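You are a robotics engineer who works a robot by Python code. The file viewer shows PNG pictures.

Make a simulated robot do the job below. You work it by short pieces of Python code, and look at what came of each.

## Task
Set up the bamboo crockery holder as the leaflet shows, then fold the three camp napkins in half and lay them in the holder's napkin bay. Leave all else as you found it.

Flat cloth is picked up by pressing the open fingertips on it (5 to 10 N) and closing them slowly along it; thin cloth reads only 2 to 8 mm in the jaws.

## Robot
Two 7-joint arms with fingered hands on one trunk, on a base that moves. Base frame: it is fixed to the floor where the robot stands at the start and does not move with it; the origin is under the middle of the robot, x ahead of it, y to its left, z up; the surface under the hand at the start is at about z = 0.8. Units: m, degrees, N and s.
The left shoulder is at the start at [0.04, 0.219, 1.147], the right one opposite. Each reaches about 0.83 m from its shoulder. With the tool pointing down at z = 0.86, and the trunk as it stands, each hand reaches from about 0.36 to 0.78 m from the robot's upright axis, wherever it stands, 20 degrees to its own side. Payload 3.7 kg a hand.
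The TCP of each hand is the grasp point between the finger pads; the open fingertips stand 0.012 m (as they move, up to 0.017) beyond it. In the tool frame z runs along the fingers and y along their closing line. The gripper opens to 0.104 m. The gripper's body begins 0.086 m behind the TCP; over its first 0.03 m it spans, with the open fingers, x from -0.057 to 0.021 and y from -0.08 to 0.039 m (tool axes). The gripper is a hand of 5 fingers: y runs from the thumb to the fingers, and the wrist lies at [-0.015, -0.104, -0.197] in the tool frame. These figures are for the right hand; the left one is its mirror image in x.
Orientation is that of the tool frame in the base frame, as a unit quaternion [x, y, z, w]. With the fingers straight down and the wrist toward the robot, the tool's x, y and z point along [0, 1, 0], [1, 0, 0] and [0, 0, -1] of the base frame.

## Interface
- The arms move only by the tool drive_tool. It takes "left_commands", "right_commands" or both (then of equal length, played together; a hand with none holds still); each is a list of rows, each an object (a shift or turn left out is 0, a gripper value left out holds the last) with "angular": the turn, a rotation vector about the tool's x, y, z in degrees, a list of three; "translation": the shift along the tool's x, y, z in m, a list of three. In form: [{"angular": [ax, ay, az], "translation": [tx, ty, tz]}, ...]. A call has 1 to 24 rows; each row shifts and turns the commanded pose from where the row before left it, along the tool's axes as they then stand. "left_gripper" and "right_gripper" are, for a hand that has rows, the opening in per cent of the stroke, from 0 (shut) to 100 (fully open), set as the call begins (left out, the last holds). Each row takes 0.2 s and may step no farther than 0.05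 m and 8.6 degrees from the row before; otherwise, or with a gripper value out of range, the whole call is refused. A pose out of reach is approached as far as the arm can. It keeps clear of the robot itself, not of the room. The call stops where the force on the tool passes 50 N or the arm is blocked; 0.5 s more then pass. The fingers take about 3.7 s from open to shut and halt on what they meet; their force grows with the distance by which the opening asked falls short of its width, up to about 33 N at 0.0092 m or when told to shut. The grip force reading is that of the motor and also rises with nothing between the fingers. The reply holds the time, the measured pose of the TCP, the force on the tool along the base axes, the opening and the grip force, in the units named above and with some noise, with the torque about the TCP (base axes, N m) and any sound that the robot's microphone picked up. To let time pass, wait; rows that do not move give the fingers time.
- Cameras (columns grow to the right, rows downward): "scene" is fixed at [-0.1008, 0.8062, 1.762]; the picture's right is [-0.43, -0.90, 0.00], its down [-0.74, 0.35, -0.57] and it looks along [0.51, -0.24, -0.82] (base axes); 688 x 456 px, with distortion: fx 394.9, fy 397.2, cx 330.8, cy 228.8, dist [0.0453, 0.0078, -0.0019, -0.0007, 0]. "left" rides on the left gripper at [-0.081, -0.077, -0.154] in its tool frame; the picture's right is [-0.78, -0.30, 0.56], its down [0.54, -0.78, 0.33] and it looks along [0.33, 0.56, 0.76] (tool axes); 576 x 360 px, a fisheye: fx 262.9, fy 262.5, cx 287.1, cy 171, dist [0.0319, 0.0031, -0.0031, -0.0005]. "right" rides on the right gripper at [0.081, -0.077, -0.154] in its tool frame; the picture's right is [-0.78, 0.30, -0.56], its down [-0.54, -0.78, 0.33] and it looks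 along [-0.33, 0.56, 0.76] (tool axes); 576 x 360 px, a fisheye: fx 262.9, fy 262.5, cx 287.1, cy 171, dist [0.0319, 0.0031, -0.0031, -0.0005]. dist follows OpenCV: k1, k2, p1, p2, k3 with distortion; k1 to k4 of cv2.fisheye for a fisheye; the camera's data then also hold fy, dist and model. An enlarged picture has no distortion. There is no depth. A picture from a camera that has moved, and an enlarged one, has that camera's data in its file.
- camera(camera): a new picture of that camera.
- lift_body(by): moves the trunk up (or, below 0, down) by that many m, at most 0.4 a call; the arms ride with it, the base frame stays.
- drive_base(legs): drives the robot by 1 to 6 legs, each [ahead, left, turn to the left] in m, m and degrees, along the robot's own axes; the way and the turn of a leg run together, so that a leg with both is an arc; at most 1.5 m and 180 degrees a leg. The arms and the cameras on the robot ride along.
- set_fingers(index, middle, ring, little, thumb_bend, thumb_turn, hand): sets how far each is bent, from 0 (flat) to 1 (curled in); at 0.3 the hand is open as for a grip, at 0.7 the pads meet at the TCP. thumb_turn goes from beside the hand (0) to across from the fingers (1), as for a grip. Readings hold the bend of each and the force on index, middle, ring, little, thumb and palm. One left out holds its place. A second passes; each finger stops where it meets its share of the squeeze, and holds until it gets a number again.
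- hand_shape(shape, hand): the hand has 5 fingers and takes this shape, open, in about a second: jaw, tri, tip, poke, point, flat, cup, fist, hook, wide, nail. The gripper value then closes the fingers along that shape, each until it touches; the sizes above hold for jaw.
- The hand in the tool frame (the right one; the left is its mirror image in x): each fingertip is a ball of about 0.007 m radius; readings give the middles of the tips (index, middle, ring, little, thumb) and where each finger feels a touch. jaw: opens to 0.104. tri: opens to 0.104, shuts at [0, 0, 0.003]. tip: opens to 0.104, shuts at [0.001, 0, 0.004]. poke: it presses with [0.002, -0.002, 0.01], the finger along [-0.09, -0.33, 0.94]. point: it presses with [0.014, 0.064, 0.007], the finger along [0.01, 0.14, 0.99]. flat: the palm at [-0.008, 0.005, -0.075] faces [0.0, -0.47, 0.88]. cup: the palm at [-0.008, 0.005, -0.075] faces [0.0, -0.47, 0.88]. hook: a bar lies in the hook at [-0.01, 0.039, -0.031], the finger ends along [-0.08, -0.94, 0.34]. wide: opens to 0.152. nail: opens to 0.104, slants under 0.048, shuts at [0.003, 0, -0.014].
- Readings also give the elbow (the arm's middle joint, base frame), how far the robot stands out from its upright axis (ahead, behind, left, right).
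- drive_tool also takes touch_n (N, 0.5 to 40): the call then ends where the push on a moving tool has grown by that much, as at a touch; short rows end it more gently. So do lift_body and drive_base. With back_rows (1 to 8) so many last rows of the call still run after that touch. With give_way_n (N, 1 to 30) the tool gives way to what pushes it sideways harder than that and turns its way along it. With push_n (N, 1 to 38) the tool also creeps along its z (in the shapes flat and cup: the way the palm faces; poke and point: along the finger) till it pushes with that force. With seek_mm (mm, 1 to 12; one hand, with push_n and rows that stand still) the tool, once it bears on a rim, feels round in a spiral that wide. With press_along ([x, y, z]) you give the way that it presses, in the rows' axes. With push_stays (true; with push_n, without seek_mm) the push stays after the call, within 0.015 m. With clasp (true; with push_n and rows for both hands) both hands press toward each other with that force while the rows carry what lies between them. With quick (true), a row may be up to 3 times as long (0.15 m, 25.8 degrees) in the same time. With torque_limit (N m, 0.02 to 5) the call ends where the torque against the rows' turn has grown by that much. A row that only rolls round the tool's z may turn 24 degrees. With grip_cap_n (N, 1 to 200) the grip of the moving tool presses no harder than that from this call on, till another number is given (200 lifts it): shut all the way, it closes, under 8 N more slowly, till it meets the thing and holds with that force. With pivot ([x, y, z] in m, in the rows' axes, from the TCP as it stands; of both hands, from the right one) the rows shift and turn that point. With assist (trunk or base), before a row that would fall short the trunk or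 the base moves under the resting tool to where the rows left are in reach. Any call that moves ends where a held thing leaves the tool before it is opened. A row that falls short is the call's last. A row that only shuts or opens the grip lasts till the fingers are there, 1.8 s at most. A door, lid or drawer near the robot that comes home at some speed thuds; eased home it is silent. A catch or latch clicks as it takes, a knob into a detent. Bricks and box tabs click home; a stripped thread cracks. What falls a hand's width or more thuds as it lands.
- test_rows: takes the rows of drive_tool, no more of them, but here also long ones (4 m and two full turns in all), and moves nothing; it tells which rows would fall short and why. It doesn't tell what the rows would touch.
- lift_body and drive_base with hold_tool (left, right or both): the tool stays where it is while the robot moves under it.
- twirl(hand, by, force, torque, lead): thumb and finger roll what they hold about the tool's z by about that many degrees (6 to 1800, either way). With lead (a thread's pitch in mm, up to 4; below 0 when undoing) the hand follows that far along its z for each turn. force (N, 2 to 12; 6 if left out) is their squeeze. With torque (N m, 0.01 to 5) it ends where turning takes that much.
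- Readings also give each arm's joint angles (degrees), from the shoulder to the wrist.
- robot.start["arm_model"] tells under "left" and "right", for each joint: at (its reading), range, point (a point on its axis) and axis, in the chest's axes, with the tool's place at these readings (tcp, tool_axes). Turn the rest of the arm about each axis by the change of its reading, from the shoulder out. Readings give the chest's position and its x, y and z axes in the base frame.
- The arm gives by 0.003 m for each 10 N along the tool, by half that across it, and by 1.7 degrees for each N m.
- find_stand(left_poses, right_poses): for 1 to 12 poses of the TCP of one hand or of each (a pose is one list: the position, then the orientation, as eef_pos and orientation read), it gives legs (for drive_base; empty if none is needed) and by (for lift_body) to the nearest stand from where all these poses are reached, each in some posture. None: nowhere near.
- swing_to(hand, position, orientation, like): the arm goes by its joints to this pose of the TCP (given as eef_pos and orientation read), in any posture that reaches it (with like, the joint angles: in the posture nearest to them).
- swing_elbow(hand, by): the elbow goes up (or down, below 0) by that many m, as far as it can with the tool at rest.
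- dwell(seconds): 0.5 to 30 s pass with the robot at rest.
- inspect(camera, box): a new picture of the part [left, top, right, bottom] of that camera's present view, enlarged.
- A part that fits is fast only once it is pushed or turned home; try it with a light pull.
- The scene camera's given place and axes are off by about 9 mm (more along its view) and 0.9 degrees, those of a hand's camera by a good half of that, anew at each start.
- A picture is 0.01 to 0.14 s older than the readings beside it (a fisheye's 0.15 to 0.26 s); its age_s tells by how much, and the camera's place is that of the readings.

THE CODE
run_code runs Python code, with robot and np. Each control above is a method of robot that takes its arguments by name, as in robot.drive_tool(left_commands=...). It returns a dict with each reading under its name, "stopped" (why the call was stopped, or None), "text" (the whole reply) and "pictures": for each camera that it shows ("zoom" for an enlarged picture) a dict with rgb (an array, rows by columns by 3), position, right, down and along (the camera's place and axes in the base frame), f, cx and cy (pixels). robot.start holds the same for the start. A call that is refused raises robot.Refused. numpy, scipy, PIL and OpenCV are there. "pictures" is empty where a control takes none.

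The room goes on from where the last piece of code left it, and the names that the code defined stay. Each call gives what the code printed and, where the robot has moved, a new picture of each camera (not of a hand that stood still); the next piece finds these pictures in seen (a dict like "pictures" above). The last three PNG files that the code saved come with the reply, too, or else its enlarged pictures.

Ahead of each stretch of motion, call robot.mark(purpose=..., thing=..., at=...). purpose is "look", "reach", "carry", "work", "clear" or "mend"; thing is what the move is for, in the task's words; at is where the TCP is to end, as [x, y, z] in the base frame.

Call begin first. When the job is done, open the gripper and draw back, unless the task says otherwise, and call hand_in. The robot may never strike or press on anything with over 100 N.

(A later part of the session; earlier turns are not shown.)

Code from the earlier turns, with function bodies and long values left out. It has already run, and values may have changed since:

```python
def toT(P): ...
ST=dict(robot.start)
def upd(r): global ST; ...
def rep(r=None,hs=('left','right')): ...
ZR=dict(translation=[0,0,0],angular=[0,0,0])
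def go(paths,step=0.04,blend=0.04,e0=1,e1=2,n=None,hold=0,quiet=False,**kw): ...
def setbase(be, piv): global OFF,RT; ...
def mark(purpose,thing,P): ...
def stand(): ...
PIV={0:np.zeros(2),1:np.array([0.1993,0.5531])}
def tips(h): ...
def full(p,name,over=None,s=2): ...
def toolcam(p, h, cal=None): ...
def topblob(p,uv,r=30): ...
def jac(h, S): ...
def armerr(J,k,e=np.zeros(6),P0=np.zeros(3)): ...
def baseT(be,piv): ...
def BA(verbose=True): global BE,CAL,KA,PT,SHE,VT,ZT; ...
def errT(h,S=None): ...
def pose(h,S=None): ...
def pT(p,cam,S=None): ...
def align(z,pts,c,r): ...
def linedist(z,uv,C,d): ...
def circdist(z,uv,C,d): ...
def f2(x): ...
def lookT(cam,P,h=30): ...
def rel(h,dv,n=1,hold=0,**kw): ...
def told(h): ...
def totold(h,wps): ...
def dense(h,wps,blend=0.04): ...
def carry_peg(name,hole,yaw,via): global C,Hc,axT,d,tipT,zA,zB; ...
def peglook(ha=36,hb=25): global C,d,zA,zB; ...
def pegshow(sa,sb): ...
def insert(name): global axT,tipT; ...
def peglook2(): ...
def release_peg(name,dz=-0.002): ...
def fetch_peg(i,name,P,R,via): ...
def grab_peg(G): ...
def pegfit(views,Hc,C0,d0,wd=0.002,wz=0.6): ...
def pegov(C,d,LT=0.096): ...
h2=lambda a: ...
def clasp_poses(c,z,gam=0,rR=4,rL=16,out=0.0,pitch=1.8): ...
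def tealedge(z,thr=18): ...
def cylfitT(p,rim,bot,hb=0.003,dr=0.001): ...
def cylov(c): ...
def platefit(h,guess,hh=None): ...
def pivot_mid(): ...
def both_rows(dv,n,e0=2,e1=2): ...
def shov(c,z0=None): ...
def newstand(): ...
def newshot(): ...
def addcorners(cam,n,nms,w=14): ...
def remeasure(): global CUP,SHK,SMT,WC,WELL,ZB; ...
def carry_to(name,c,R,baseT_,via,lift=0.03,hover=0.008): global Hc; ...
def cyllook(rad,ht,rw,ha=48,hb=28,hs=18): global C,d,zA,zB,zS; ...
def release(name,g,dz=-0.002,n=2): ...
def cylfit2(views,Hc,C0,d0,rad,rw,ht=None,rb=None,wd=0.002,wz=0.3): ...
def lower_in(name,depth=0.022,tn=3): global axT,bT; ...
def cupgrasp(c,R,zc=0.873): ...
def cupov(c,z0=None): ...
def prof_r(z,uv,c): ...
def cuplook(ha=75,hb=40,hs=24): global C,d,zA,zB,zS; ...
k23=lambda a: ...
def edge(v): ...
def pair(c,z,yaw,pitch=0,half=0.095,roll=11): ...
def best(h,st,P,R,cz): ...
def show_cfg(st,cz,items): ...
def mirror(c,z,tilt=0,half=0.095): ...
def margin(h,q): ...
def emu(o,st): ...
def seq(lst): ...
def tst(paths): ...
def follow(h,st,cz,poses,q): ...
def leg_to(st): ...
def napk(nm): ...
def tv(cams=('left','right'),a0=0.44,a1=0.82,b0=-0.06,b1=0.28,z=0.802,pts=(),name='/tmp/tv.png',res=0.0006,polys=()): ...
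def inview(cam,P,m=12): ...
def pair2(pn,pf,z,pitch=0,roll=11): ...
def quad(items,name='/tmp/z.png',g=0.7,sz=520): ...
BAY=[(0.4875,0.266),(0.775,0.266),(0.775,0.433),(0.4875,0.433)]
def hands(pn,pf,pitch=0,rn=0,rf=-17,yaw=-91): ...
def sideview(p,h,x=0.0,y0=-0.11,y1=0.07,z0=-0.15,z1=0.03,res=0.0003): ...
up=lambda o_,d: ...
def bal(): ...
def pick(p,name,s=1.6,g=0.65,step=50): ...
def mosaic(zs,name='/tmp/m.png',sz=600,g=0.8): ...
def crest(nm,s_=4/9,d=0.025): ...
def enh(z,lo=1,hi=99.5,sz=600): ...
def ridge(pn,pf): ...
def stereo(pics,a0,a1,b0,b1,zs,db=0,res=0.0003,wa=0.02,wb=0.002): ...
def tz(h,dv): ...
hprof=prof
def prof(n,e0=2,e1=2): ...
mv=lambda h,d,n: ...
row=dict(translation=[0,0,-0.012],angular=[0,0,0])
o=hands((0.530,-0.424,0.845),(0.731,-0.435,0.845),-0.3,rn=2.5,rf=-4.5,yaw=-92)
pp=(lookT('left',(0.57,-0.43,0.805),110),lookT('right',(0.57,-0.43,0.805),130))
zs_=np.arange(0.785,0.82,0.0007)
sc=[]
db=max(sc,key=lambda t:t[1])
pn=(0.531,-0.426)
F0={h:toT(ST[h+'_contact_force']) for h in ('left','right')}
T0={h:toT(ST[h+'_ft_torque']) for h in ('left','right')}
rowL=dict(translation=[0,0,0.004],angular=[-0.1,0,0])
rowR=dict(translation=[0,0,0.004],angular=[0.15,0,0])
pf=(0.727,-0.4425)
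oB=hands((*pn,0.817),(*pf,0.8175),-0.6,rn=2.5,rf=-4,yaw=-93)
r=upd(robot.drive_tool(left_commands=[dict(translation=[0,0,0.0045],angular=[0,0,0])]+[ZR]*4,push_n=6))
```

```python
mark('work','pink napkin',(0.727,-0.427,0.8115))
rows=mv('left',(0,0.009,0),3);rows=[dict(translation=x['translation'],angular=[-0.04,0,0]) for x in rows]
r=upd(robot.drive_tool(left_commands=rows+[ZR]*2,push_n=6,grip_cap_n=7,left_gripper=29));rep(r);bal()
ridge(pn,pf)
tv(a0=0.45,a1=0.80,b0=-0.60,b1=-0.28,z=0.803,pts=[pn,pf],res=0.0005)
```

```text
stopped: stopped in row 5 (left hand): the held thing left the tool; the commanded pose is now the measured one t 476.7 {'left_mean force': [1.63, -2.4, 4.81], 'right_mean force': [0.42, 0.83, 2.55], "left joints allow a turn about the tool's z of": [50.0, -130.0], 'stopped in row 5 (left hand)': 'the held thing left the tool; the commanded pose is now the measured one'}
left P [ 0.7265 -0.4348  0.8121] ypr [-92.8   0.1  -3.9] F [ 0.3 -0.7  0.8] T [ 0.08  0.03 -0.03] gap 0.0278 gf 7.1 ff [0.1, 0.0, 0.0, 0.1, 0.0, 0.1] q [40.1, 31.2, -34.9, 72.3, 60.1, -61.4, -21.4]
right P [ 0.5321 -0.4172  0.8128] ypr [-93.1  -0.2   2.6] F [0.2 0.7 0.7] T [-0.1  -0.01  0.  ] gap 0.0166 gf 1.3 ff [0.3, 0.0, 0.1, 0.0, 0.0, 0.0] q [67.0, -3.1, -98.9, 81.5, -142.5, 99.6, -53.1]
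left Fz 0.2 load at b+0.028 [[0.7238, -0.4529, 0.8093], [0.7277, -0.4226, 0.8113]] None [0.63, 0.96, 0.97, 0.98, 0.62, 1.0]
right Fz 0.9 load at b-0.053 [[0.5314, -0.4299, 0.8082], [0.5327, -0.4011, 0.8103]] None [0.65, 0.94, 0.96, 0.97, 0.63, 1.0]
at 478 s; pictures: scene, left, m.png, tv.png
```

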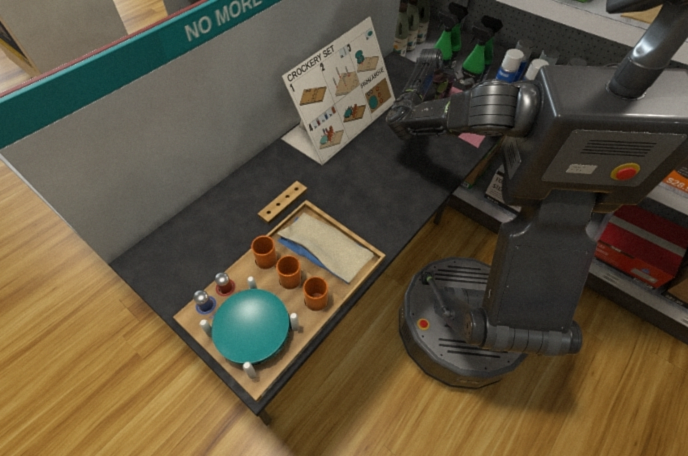

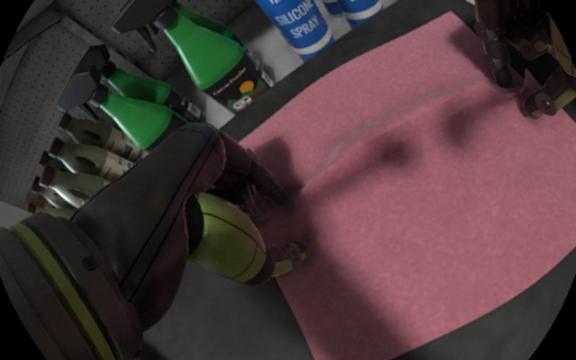

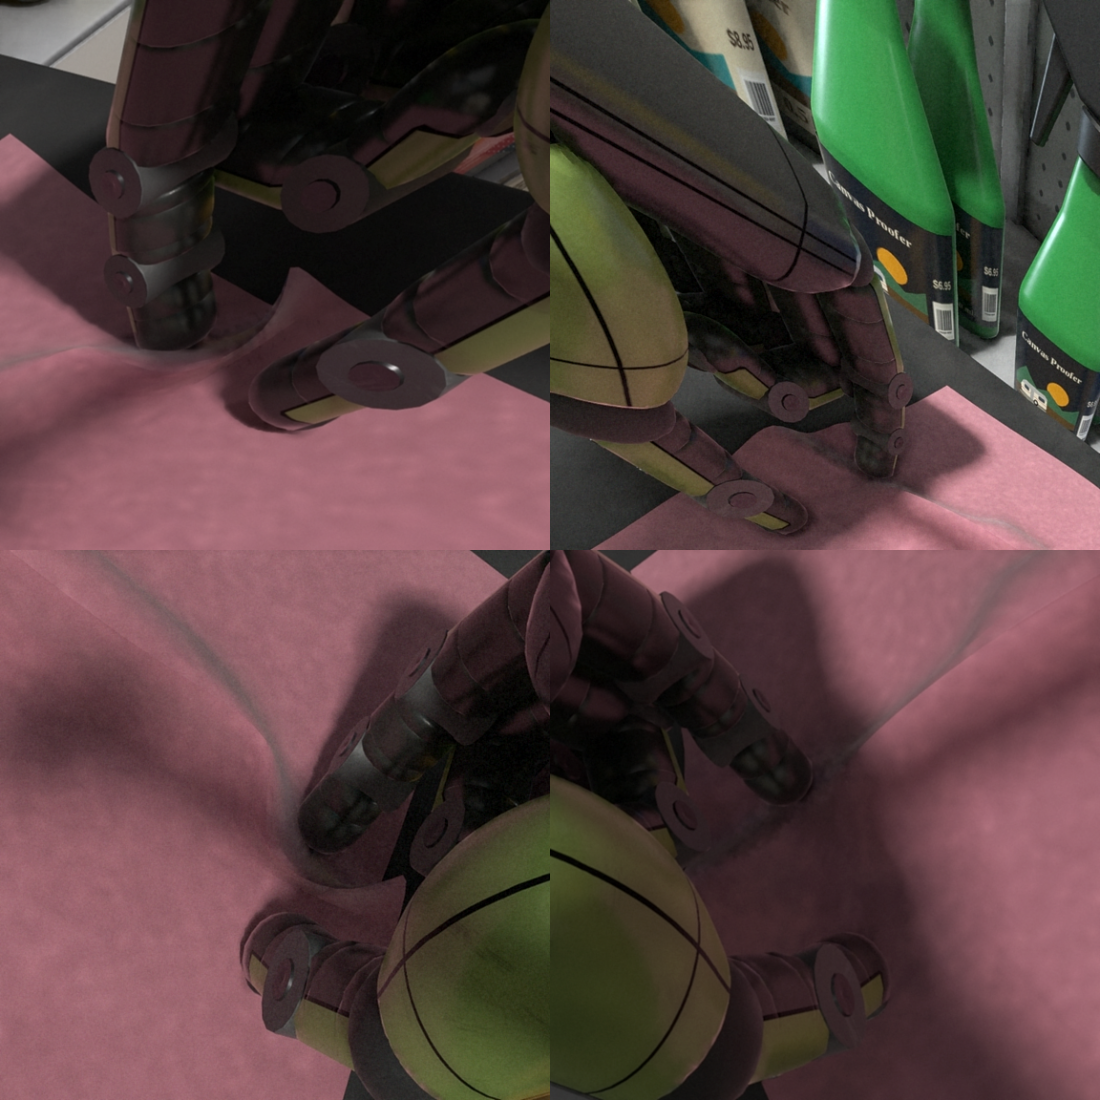

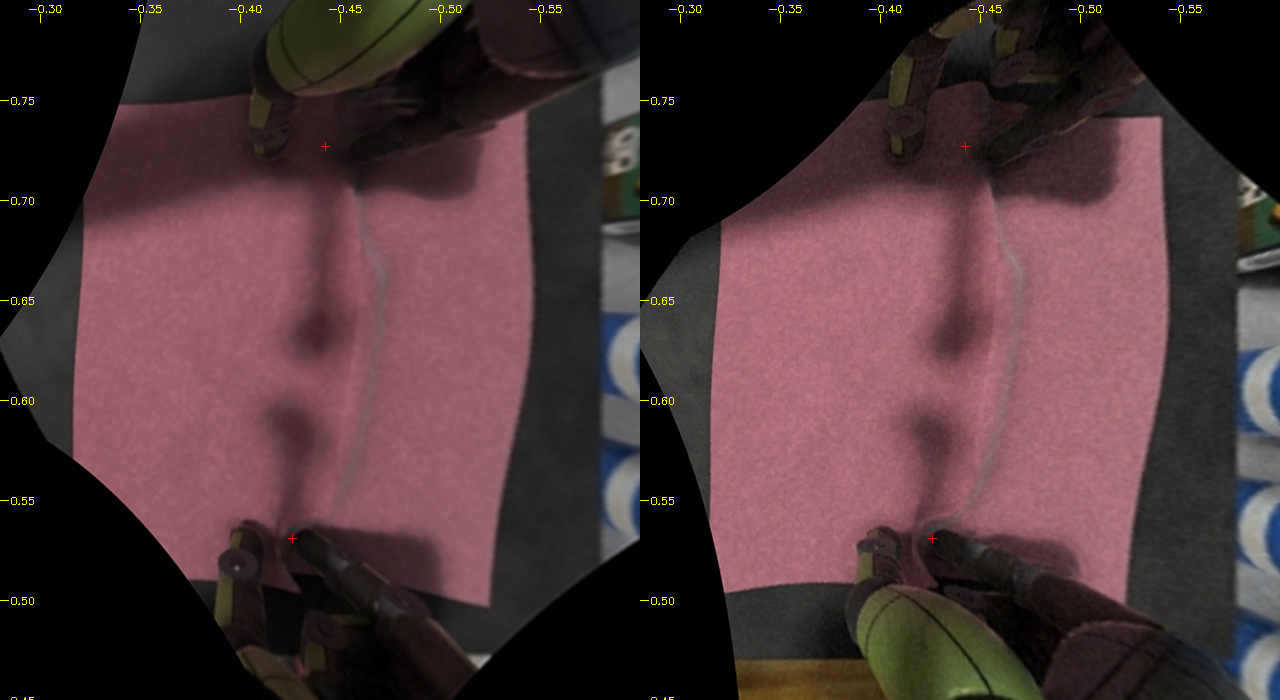

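```python
r=upd(robot.drive_tool(left_commands=[ZR]*3,right_commands=[dict(translation=[0,0,0],angular=[-0.4,0,0])]+[ZR]*2,push_n=5));rep(r);bal()
r=upd(robot.drive_tool(left_commands=mv('left',(0,0.016,-0.0005),5)+[ZR]*2,right_commands=[ZR]*2+mv('right',(0,0.005,-0.0005),3)+[ZR]*2,push_n=5,grip_cap_n=7,left_gripper=0,right_gripper=0));rep(r);bal()
ridge(pose('right')[0],pose('left')[0])
tv(a0=0.45,a1=0.80,b0=-0.60,b1=-0.28,z=0.803,pts=[pose('right')[0],pose('left')[0]],res=0.0005)
```

```text
stopped: None t 478.4 {'left_mean force': [0.57, 0.81, 4.32], 'right_mean force': [-1.31, 0.63, 5.51], 'right_touch': [[0.0029, 0.0144, 0.0118], None, None, None, None], "left joints allow a turn about the tool's z of": [50.0, -130.0], "right joints allow a turn about the tool's z of": [60.0, -110.0]}
left P [ 0.7262 -0.4349  0.8129] ypr [-92.8   0.1  -3.7] F [0.2 0.8 4.9] T [ 0.09  0.03 -0.05] gap 0.0305 gf 0.1 ff [0.1, 0.1, 0.1, 0.0, 0.0, 0.0] q [40.2, 31.1, -34.9, 72.0, 60.1, -61.3, -21.5]
right P [ 0.5322 -0.417   0.8126] ypr [-93.1   0.2   3. ] F [-1.1  1.3  6.1] T [-0.05 -0.01  0.  ] gap 0.0166 gf 0.8 ff [0.8, 0.0, 0.1, 0.0, 0.0, 0.0] q [66.9, -3.2, -99.1, 81.4, -143.0, 99.4, -52.8]
left Fz 4.3 load at b+0.003 [[0.7247, -0.4577, 0.8091], [0.7276, -0.4117, 0.8105]] None [0.57, 0.93, 0.95, 0.96, 0.59, 1.0]
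right Fz 6.3 load at b-0.000 [[0.5315, -0.4298, 0.8082], [0.5328, -0.4009, 0.81]] [[0.0029, 0.0144, 0.0118], None, None, None, None] [0.64, 0.94, 0.96, 0.97, 0.63, 1.0]
stopped: None t 480.3 {'left_mean force': [1.86, -2.04, 4.44], 'right_mean force': [1.21, -0.87, 4.64], "left joints allow a turn about the tool's z of": [60.0, -140.0], "right joints allow a turn about the tool's z of": [60.0, -130.0]}
left P [ 0.7263 -0.4201  0.8129] ypr [-92.8   0.4  -3.8] F [ 1.  -1.9  2.9] T [ 0.05  0.08 -0.05] gap 0.0082 gf 6.9 ff [0.0, 0.0, 0.0, 0.1, 0.1, 0.1] q [37.8, 33.6, -34.0, 75.9, 60.8, -61.3, -20.8]
right P [ 0.5323 -0.4141  0.8112] ypr [-93.1   0.3   2.9] F [ 0.9 -1.4  4.6] T [-0.09  0.01 -0.03] gap 0.012 gf 7.4 ff [0.1, 0.0, 0.1, 0.0, 0.0, 0.0] q [66.7, -3.6, -99.4, 81.5, -143.2, 99.9, -52.1]
left Fz 2.3 load at b-0.002 [[0.7255, -0.439, 0.8088], [0.726, -0.4212, 0.8101]] None [0.6, 0.93, 0.96, 0.97, 0.72, 1.0]
right Fz 4.8 load at b-0.003 [[0.5339, -0.4213, 0.8095], [0.5323, -0.4055, 0.8097]] None [0.71, 1.0, 1.0, 1.0, 0.65, 1.0]
at 481 s; pictures: scene, right, left, m.png, tv.png
```

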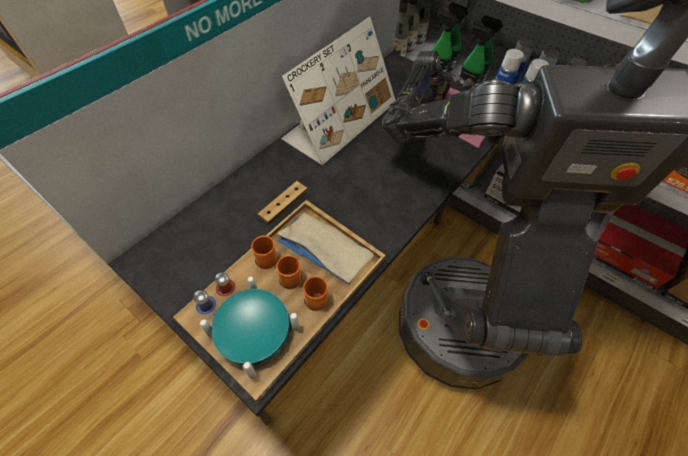

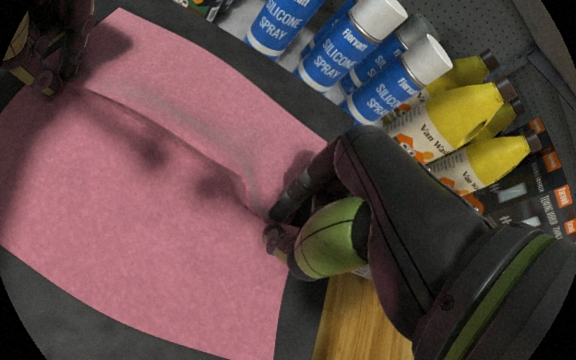

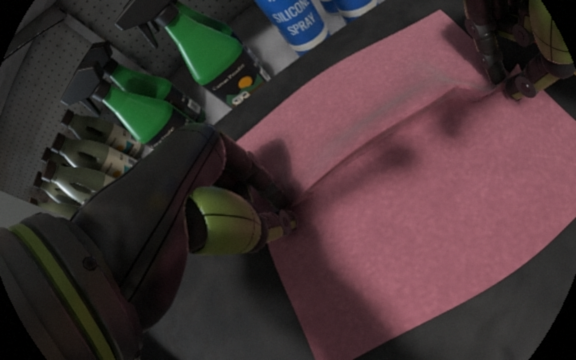

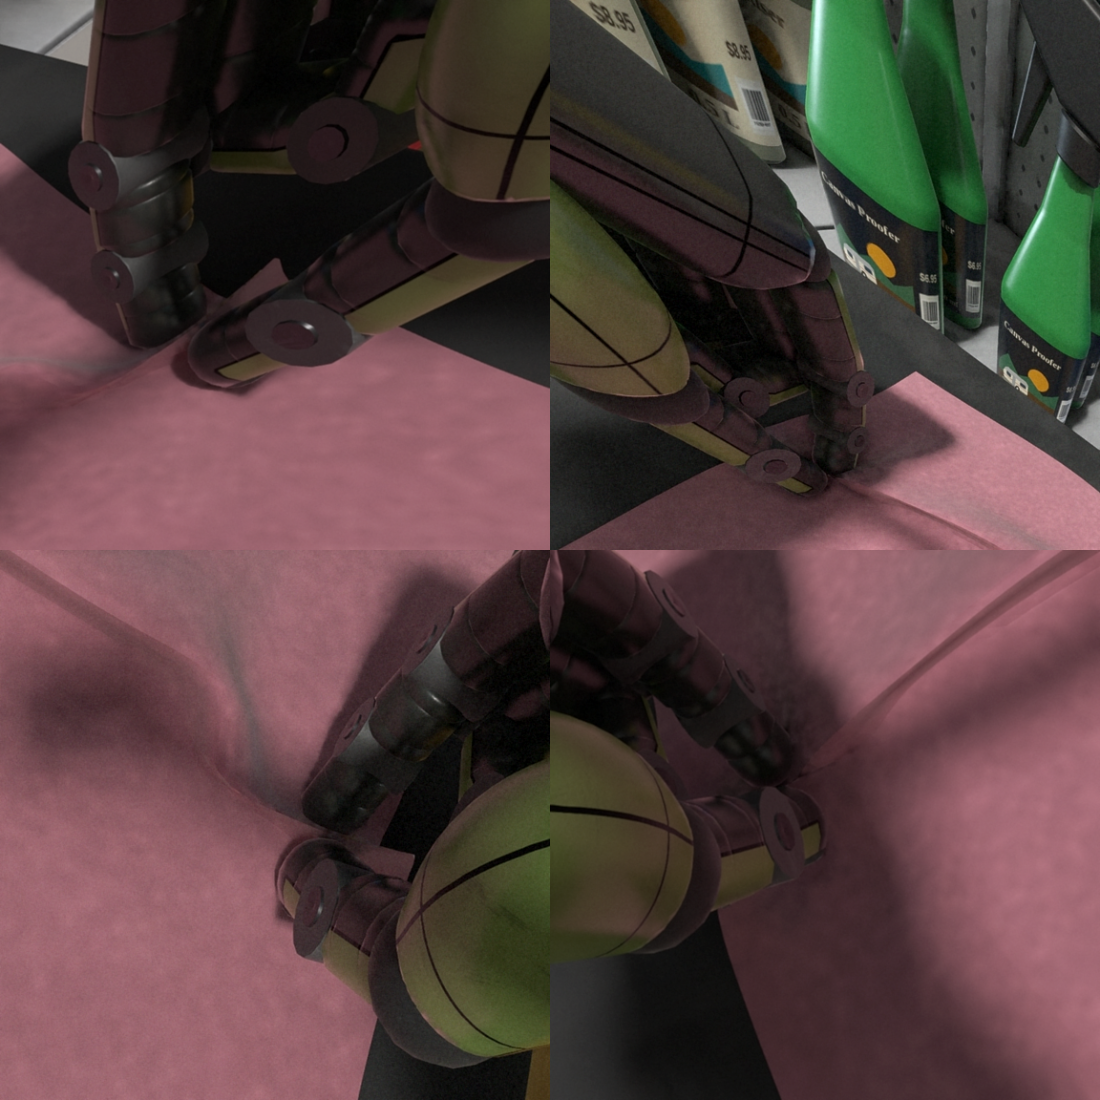

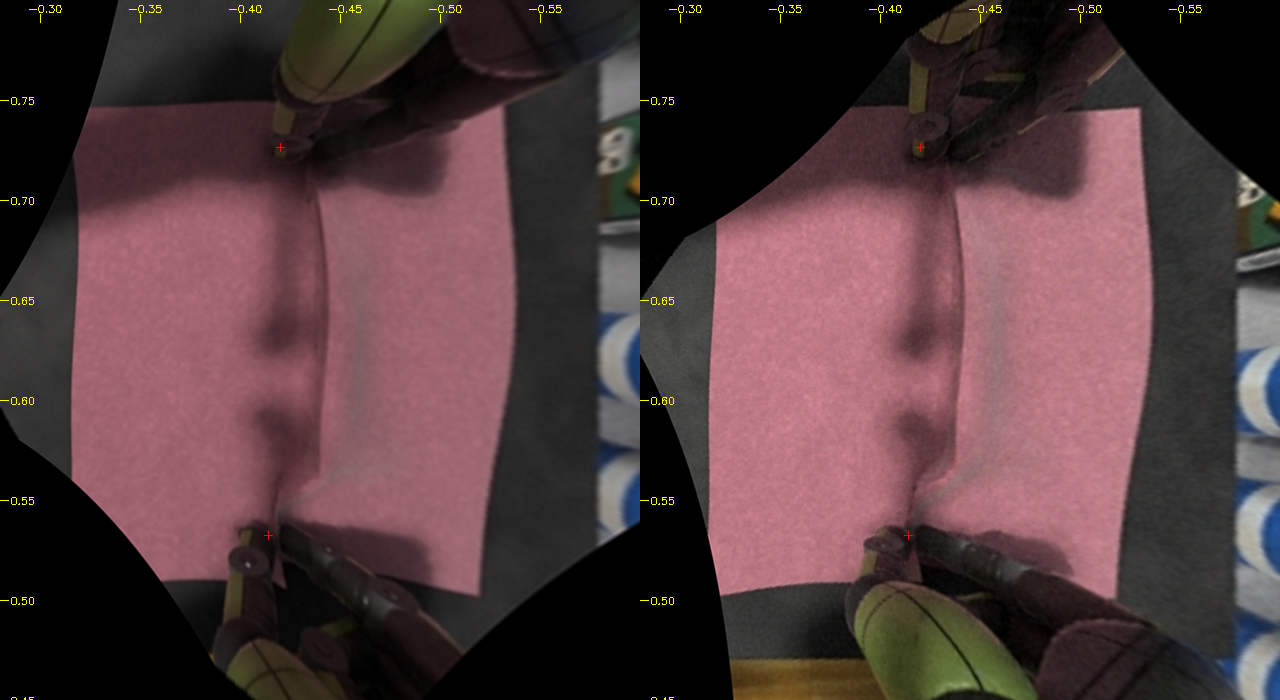

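```python
r=upd(robot.drive_tool(left_commands=[ZR]*2,right_commands=[ZR]*2,grip_cap_n=10,left_gripper=0,right_gripper=0));rep(r)
Pn,Pf=pose('right')[0],pose('left')[0]
mark('carry','pink napkin',(Pn[0],Pn[1],0.965))
o=hands((Pn[0],Pn[1],0.845),(Pf[0],Pf[1],0.845),0,rn=3,rf=-4,yaw=-93)
r=go(seq([o]),step=0.008,e1=0,grip_cap_n=12)
print([np.array(ST[h+'_fingertips'])[[0,4]].round(4).tolist() for h in ('left','right')])
ridge(Pn+[0,0,0.03],Pf)
```

```text
stopped: None t 481.4 {'left_mean force': [2.05, -1.75, 4.59], 'right_mean force': [1.72, -0.64, 4.57], "left joints allow a turn about the tool's z of": [60.0, -140.0], "right joints allow a turn about the tool's z of": [60.0, -130.0]}
left P [ 0.7264 -0.4201  0.8127] ypr [-92.8   0.3  -3.8] F [ 1.1 -2.5  4.6] T [ 0.02  0.06 -0.04] gap 0.006 gf 9.7 ff [0.0, 0.0, 0.0, 0.0, 0.1, 0.1] q [37.8, 33.5, -34.0, 75.8, 60.7, -61.3, -20.8]
right P [ 0.5325 -0.414   0.8114] ypr [-93.1   0.4   3. ] F [ 1.5 -1.3  4.8] T [-0.09 -0.02 -0.01] gap 0.0098 gf 10.0 ff [0.0, 0.1, 0.0, 0.0, 0.0, 0.1] q [66.7, -3.6, -99.3, 81.5, -143.2, 99.9, -52.1]
stopped: None t 483.2 {"left joints allow a turn about the tool's z of": [60.0, -130.0], "right joints allow a turn about the tool's z of": [70.0, -100.0]}
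left P [ 0.7263 -0.4185  0.8427] ypr [-92.8  -0.1  -3.8] F [ 0.5 -0.4  0.5] T [ 0.09  0.05 -0.04] gap 0.0019 gf 12.4 ff [0.0, 0.0, 0.0, 0.1, 0.0, 0.0] q [39.6, 35.0, -33.5, 79.5, 60.9, -65.3, -17.7]
right P [ 0.5327 -0.4124  0.8434] ypr [-93.   -0.2   2.5] F [ 0.   0.3 -0.7] T [-0.09 -0.01  0.  ] gap 0.0091 gf 11.8 ff [0.0, 0.0, 0.0, 0.0, 0.0, 0.0] q [69.8, -3.0, -97.0, 84.8, -140.0, 103.1, -53.0]
[[[-0.0003, 0.0165, 0.0036], [-0.0007, 0.0032, 0.0027]], [[0.0021, 0.007, 0.0018], [-0.0002, -0.0082, 0.0008]]]
at 483 s; pictures: scene, right, left, m.png
```

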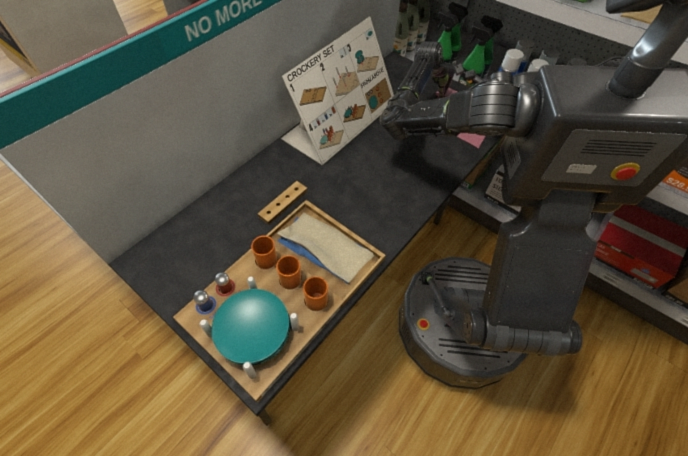

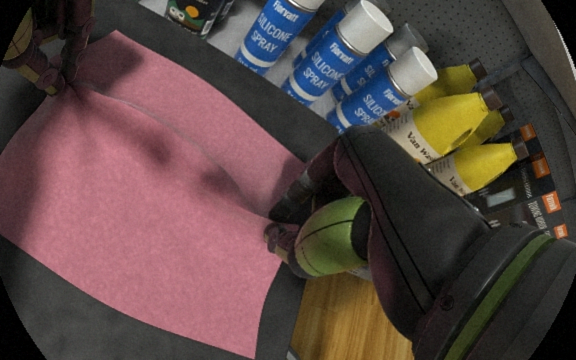

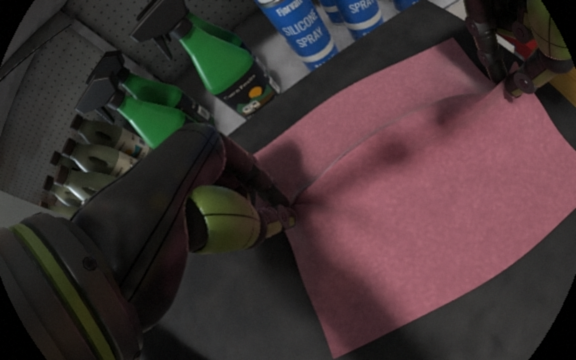

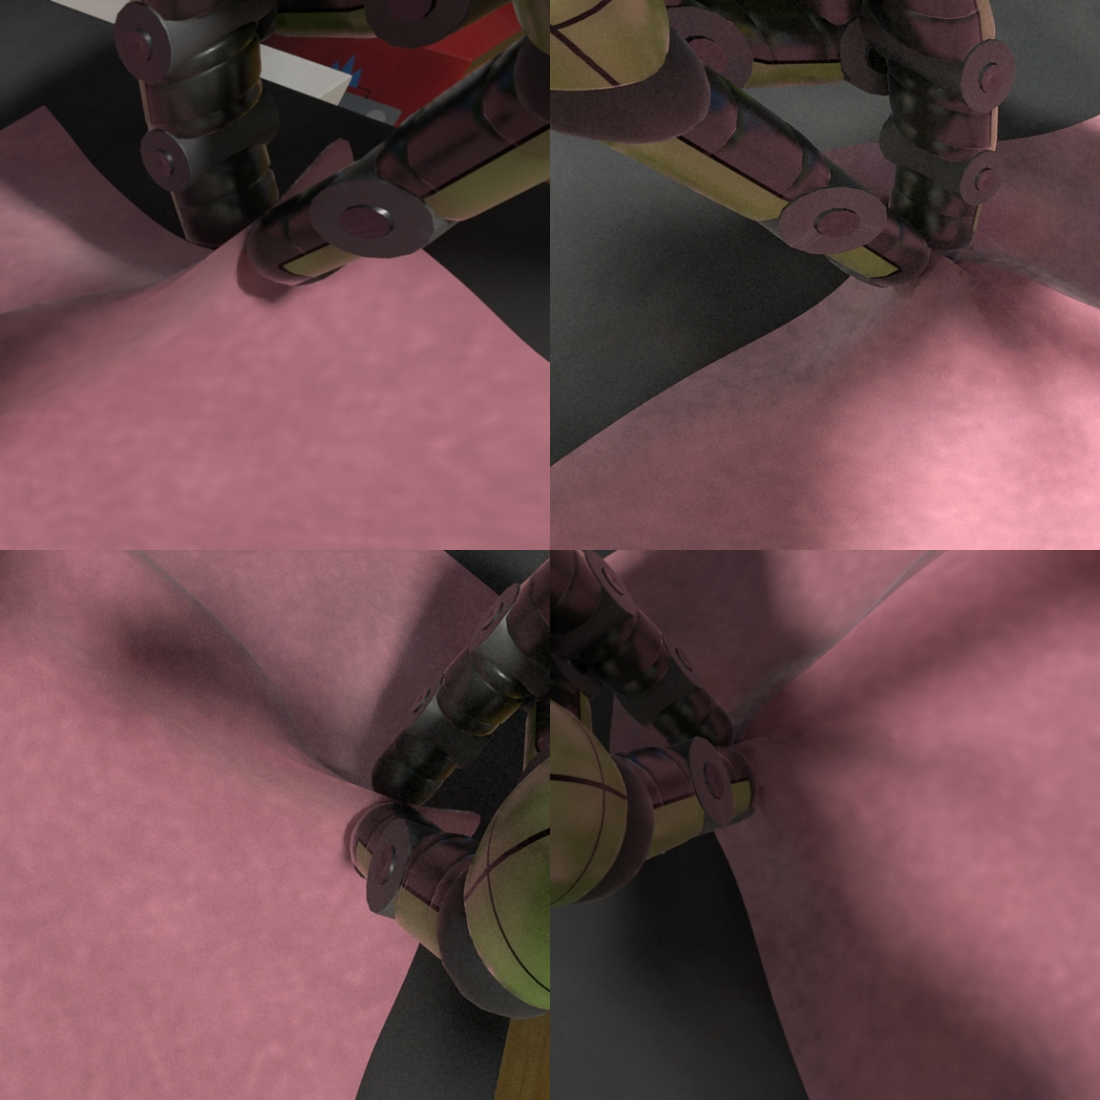

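```python
oA=hands((0.535,-0.42,0.91),(0.7265,-0.42,0.91),0,rn=3.5,rf=-5,yaw=-92)
oB=hands((0.538,-0.444,0.968),(0.729,-0.434,0.968),0,rn=4,rf=-5.5,yaw=-90.5)
r=go(seq([oA,oB]),step=0.014,e0=0)
print([np.array(ST[h+'_fingertips'])[[0,4]].round(4).tolist() for h in ('left','right')])
zL=lookT('left',(0.54,-0.444,0.92),70);zR=lookT('right',(0.72,-0.444,0.92),70)
mosaic([zL,zR],g=0.7)
```

```text
stopped: None t 485.9 {"left joints allow a turn about the tool's z of": [70.0, -160.0], "right joints allow a turn about the tool's z of": [260.0, -100.0]}
left P [ 0.729  -0.4353  0.9681] ypr [-91.   -0.3  -5.7] F [ 0.5 -0.3  0.5] T [ 0.07  0.05 -0.04] gap 0.0019 gf 11.9 ff [0.0, 0.0, 0.0, 0.0, 0.0, 0.0] q [52.8, 35.0, -31.9, 82.7, 63.8, -80.0, -8.7]
right P [ 0.5376 -0.4446  0.9682] ypr [-90.3   0.    4.5] F [ 0.2  0.4 -0.5] T [-0.08  0.02 -0.02] gap 0.0091 gf 11.8 ff [0.0, 0.1, 0.1, 0.1, 0.1, 0.0] q [89.6, 1.7, -95.4, 92.4, -123.1, 102.5, -55.2]
[[[-0.0003, 0.0165, 0.0036], [-0.0007, 0.0032, 0.0027]], [[0.0021, 0.007, 0.0018], [-0.0002, -0.0082, 0.0008]]]
at 488 s; pictures: scene, right, left, m.png
```

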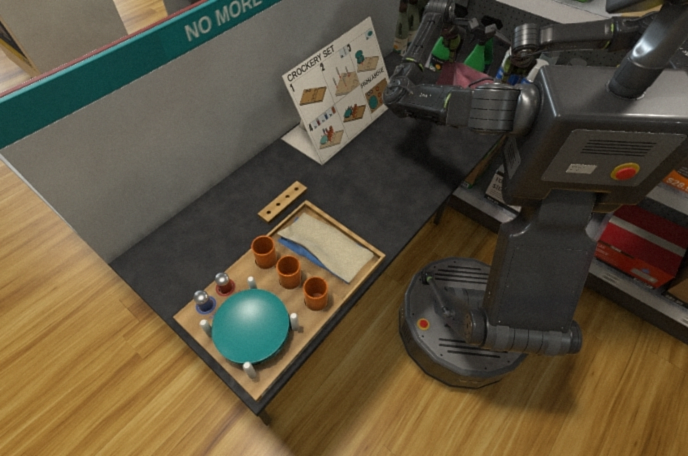

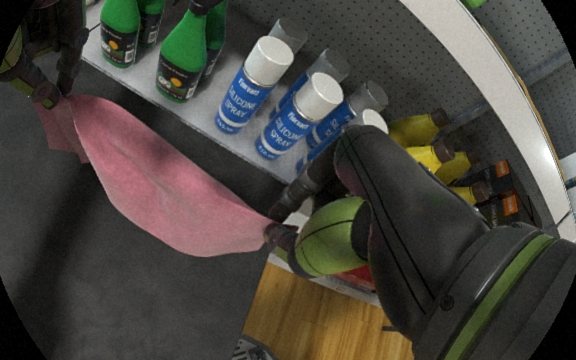

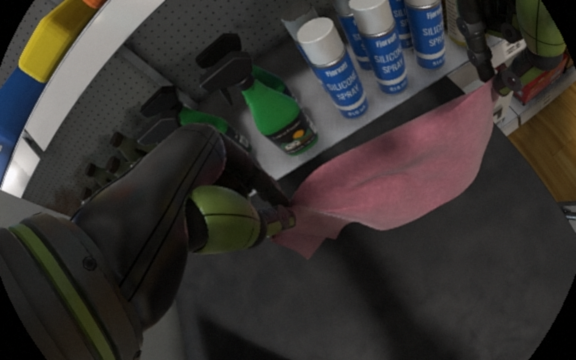

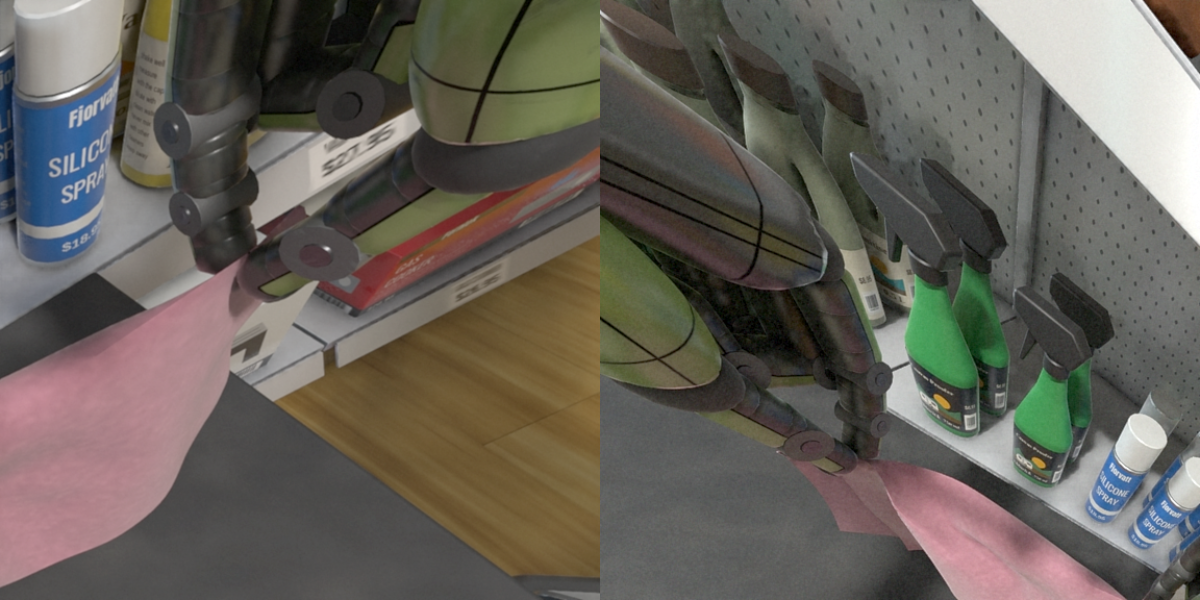

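```python
mark('carry','pink napkin into the napkin bay',(0.540,0.39,0.838))
r=upd(robot.drive_base(legs=[leg_to((0.22,0.66,-55))]));print(r['stopped'],stand())
k=newstand();setbase(BE[k],PIV[k]);rep(r)
tv(a0=0.45,a1=0.82,b0=0.20,b1=0.47,z=0.809,polys=[BAY],res=0.0005)
z=lookT('scene',(0.64,0.28,0.89),55);zL=lookT('left',(0.63,0.29,0.90),130);zR=lookT('right',(0.63,0.29,0.90),130);zR2=lookT('right',(0.74,0.29,0.87),45)
mosaic([z,zR2,zL,zR],g=0.7)
```

```text
None [  0.2215   0.6753 -55.0798]
stopped: None t 492.9 {}
left P [0.728  0.3147 0.9678] ypr [-90.8  -0.3  -5.7] F [ 0.5 -0.   0.5] T [ 0.03  0.05 -0.05] gap 0.0019 gf 12.4 ff [0.0, 0.0, 0.1, 0.0, 0.0, 0.0] q [52.8, 34.9, -31.9, 82.6, 63.7, -80.0, -8.7]
right P [0.5368 0.3054 0.9678] ypr [-90.1   0.    4.5] F [ 0.1  0.4 -0.4] T [-0.09  0.01  0.  ] gap 0.0091 gf 12.1 ff [0.0, 0.1, 0.1, 0.0, 0.1, 0.0] q [89.6, 1.6, -95.4, 92.4, -123.1, 102.5, -55.2]
at 497 s; pictures: scene, right, left, tv.png, m.png
```

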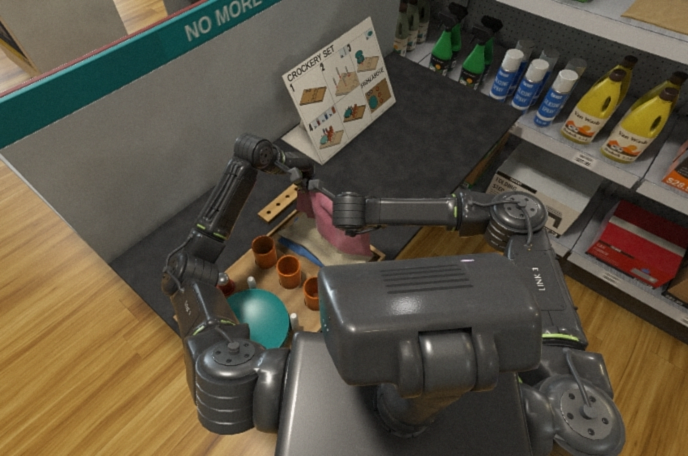

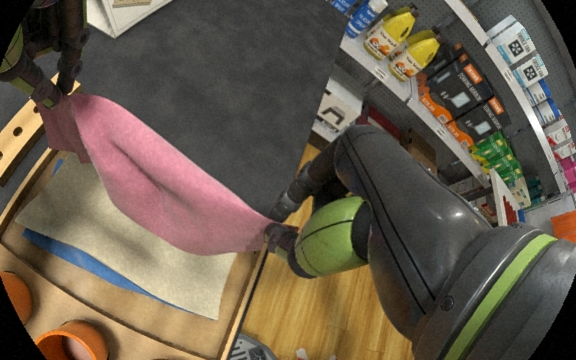

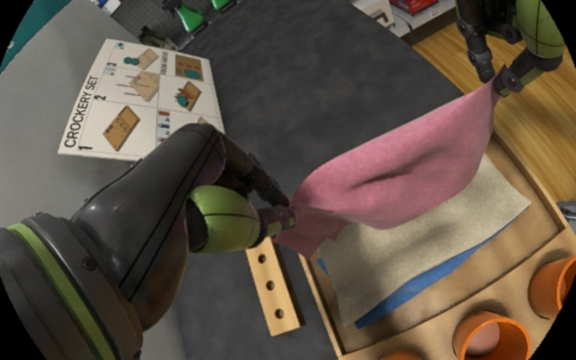

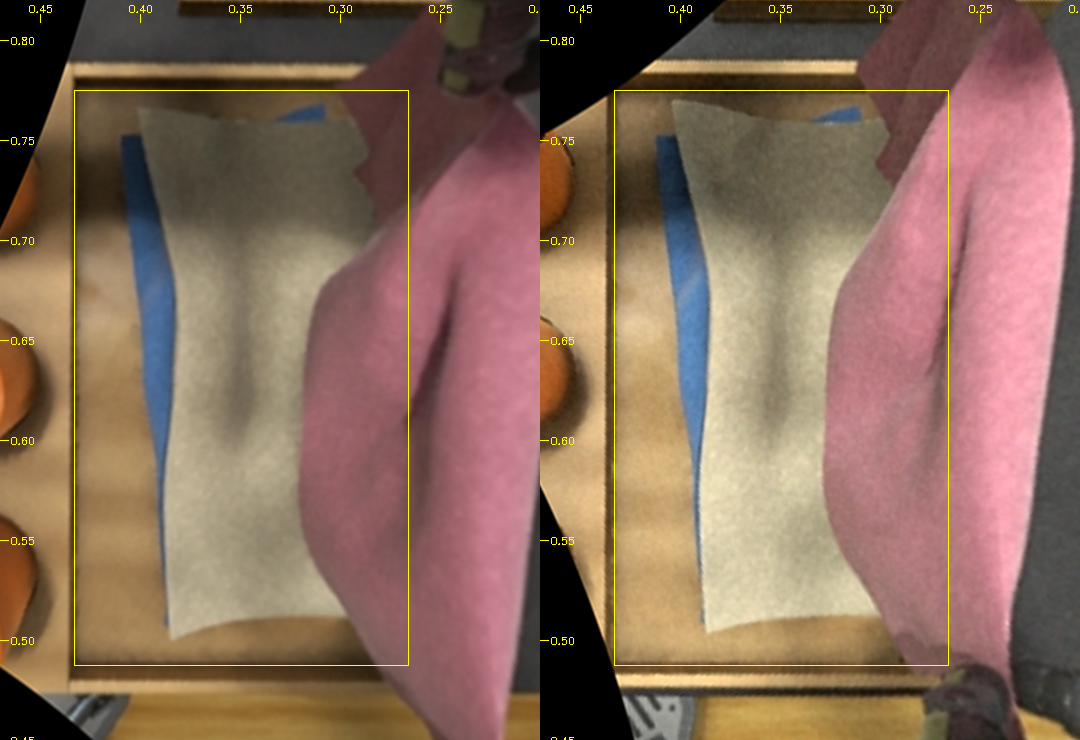

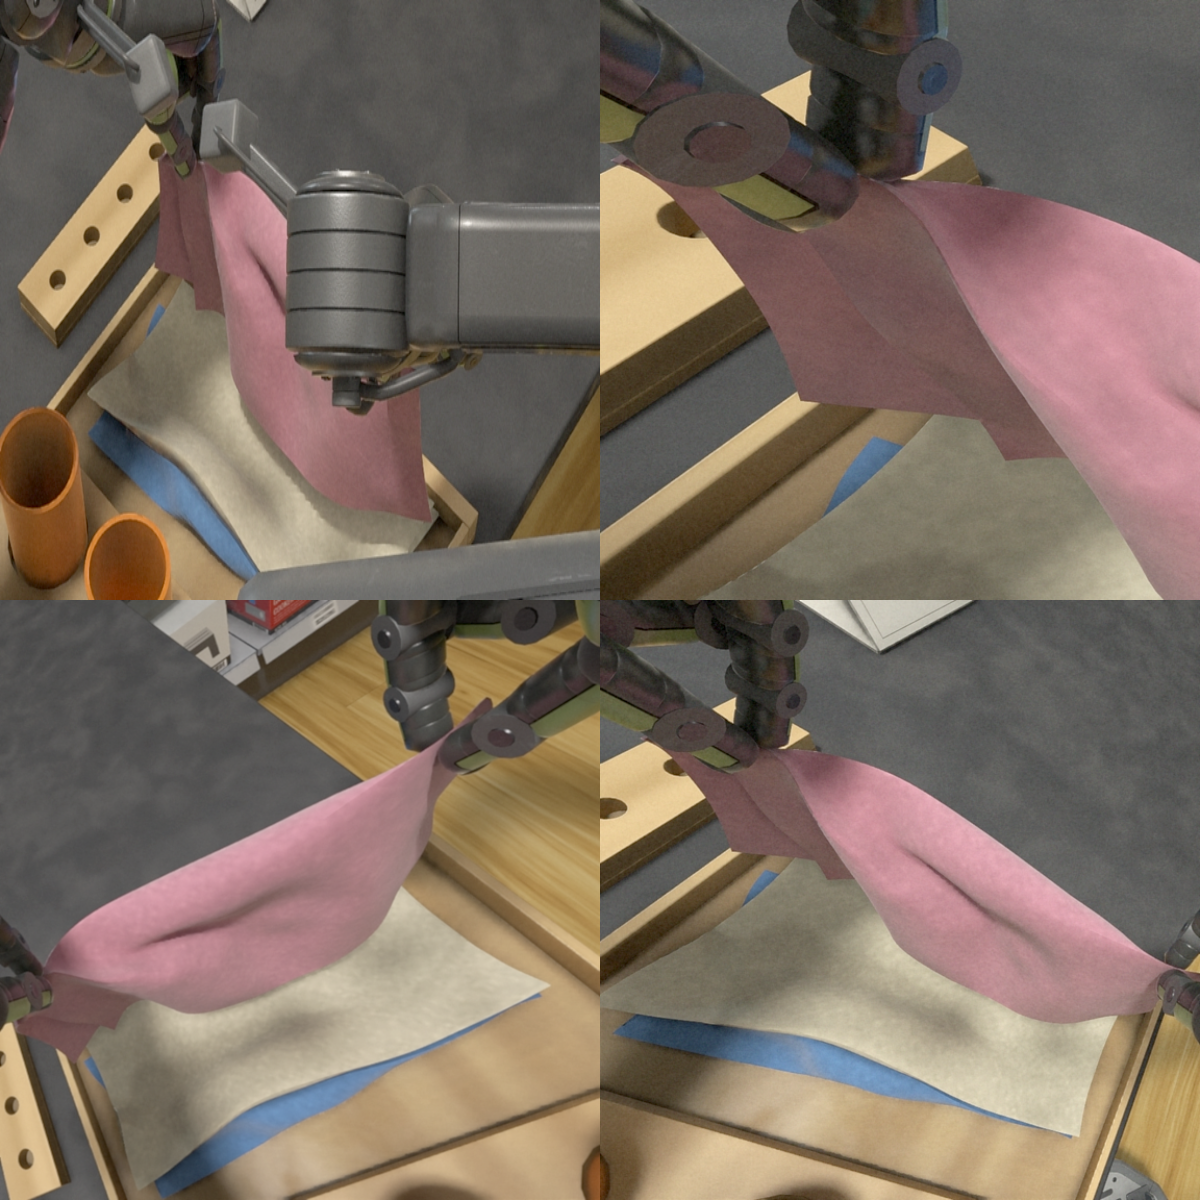

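```python
o=hands((0.532,0.285,0.962),(0.730,0.294,0.962),0,rn=4,rf=-5.5,yaw=-90.5)
r=go(seq([o]),n=4,hold=2)
def look4(b=0.29):
    global z,zL,zR,zR2
    z=lookT('scene',(0.64,b,0.89),55);zL=lookT('left',(0.63,b,0.90),130);zR=lookT('right',(0.63,b,0.90),130);zR2=lookT('right',(0.74,b,0.87),45)
    mosaic([z,zR2,zL,zR],g=0.7)
look4()
```

```text
stopped: None t 502.2 {'left_mean force': [0.55, -0.13, 0.41], 'right_mean force': [-0.08, 0.39, -0.56], "left joints allow a turn about the tool's z of": [60.0, -150.0], "right joints allow a turn about the tool's z of": [110.0, -90.0]}
left P [0.7302 0.2942 0.9623] ypr [-90.5   0.   -5.4] F [ 0.4 -0.3  0.5] T [ 0.06  0.04 -0.04] gap 0.0019 gf 12.3 ff [0.1, 0.0, 0.0, 0.1, 0.0, 0.0] q [54.6, 32.0, -33.1, 78.0, 62.1, -78.3, -9.9]
right P [0.5319 0.2848 0.9617] ypr [-90.7   0.1   4.3] F [ 0.1  0.4 -0.6] T [-0.08  0.    0.01] gap 0.0091 gf 12.5 ff [0.0, 0.0, 0.0, 0.0, 0.1, 0.1] q [89.3, 3.8, -96.2, 91.8, -123.8, 100.6, -56.8]
at 506 s; pictures: scene, right, left, m.png
```

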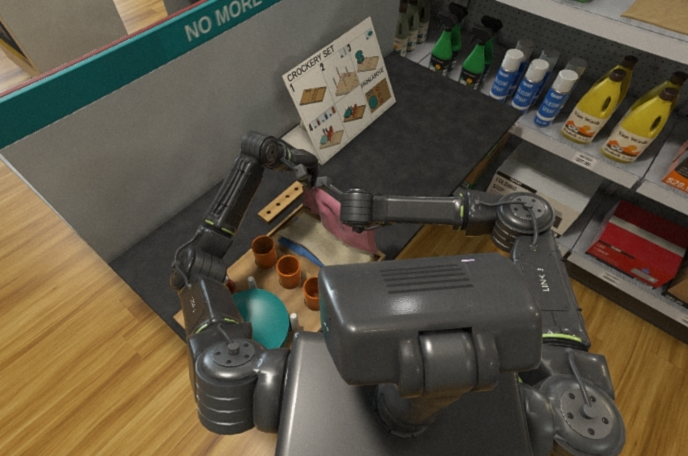

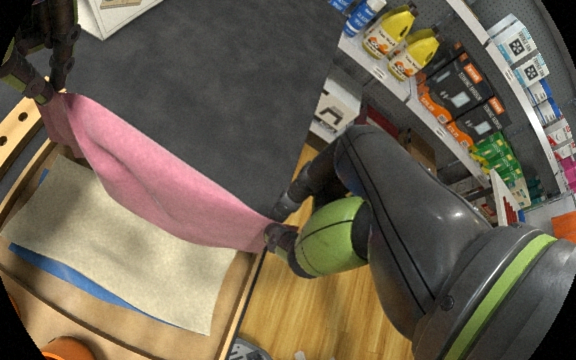

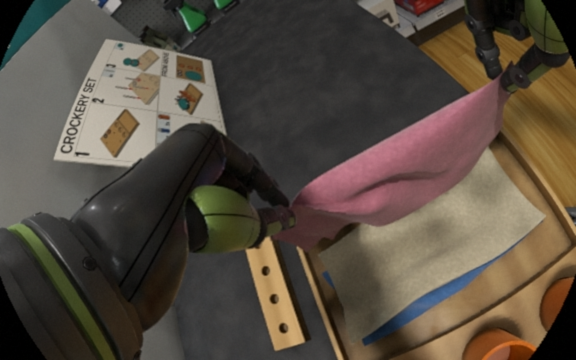

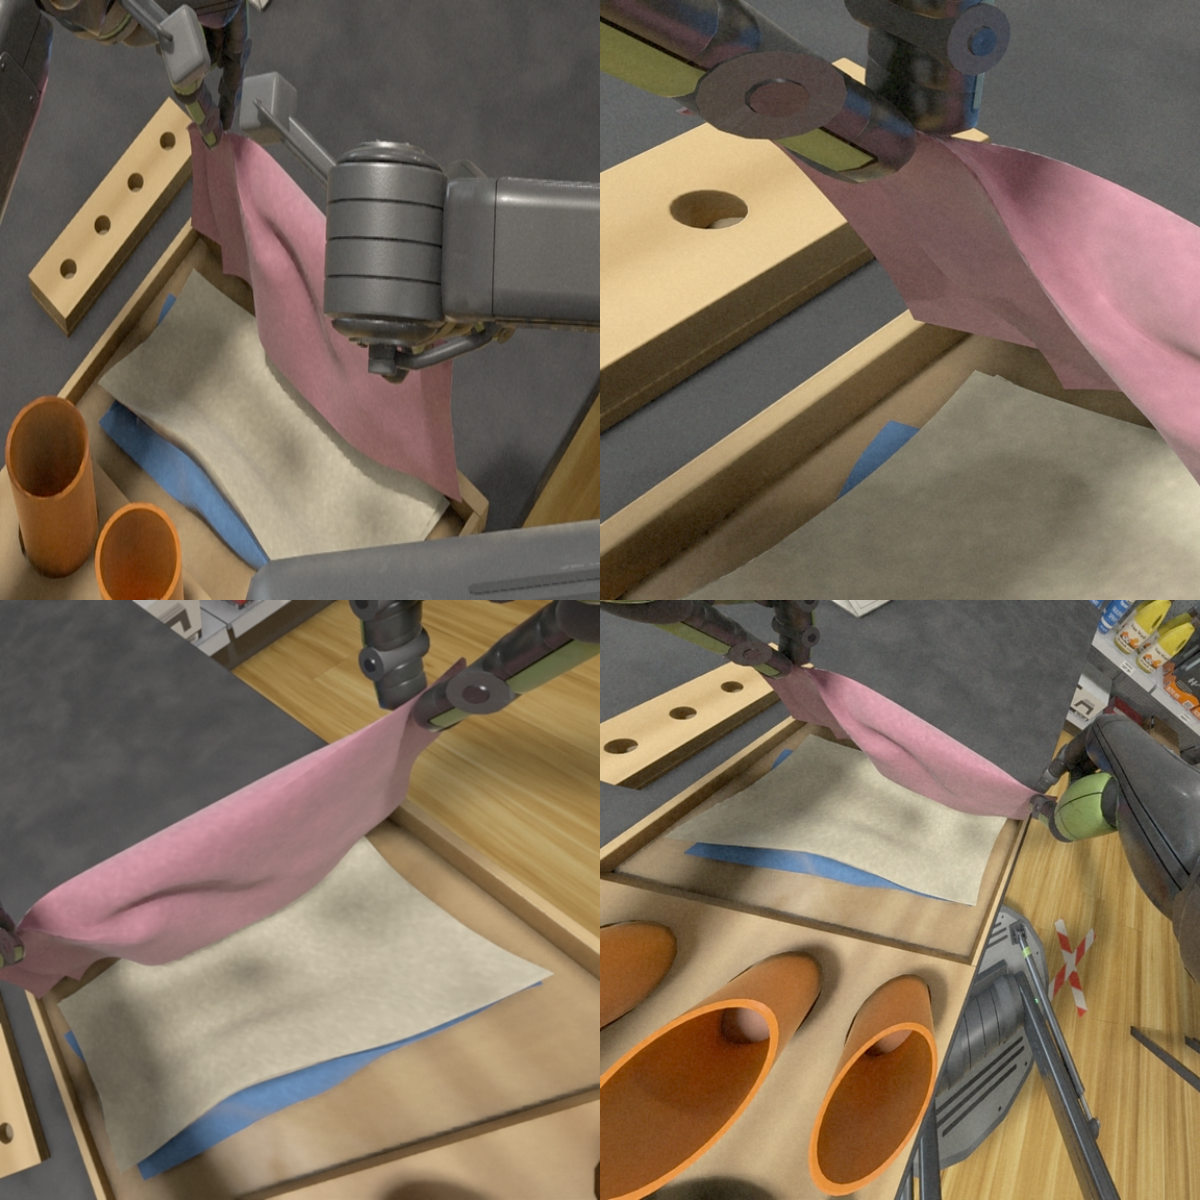

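```python
zL=lookT('left',(0.51,0.283,0.845),35);zR=lookT('right',(0.51,0.283,0.845),45);zL2=lookT('left',(0.74,0.283,0.845),45);zR2=lookT('right',(0.74,0.283,0.845),35)
mosaic([zL,zR,zL2,zR2],g=0.7)
```

```text
at 512 s; pictures: m.png
```

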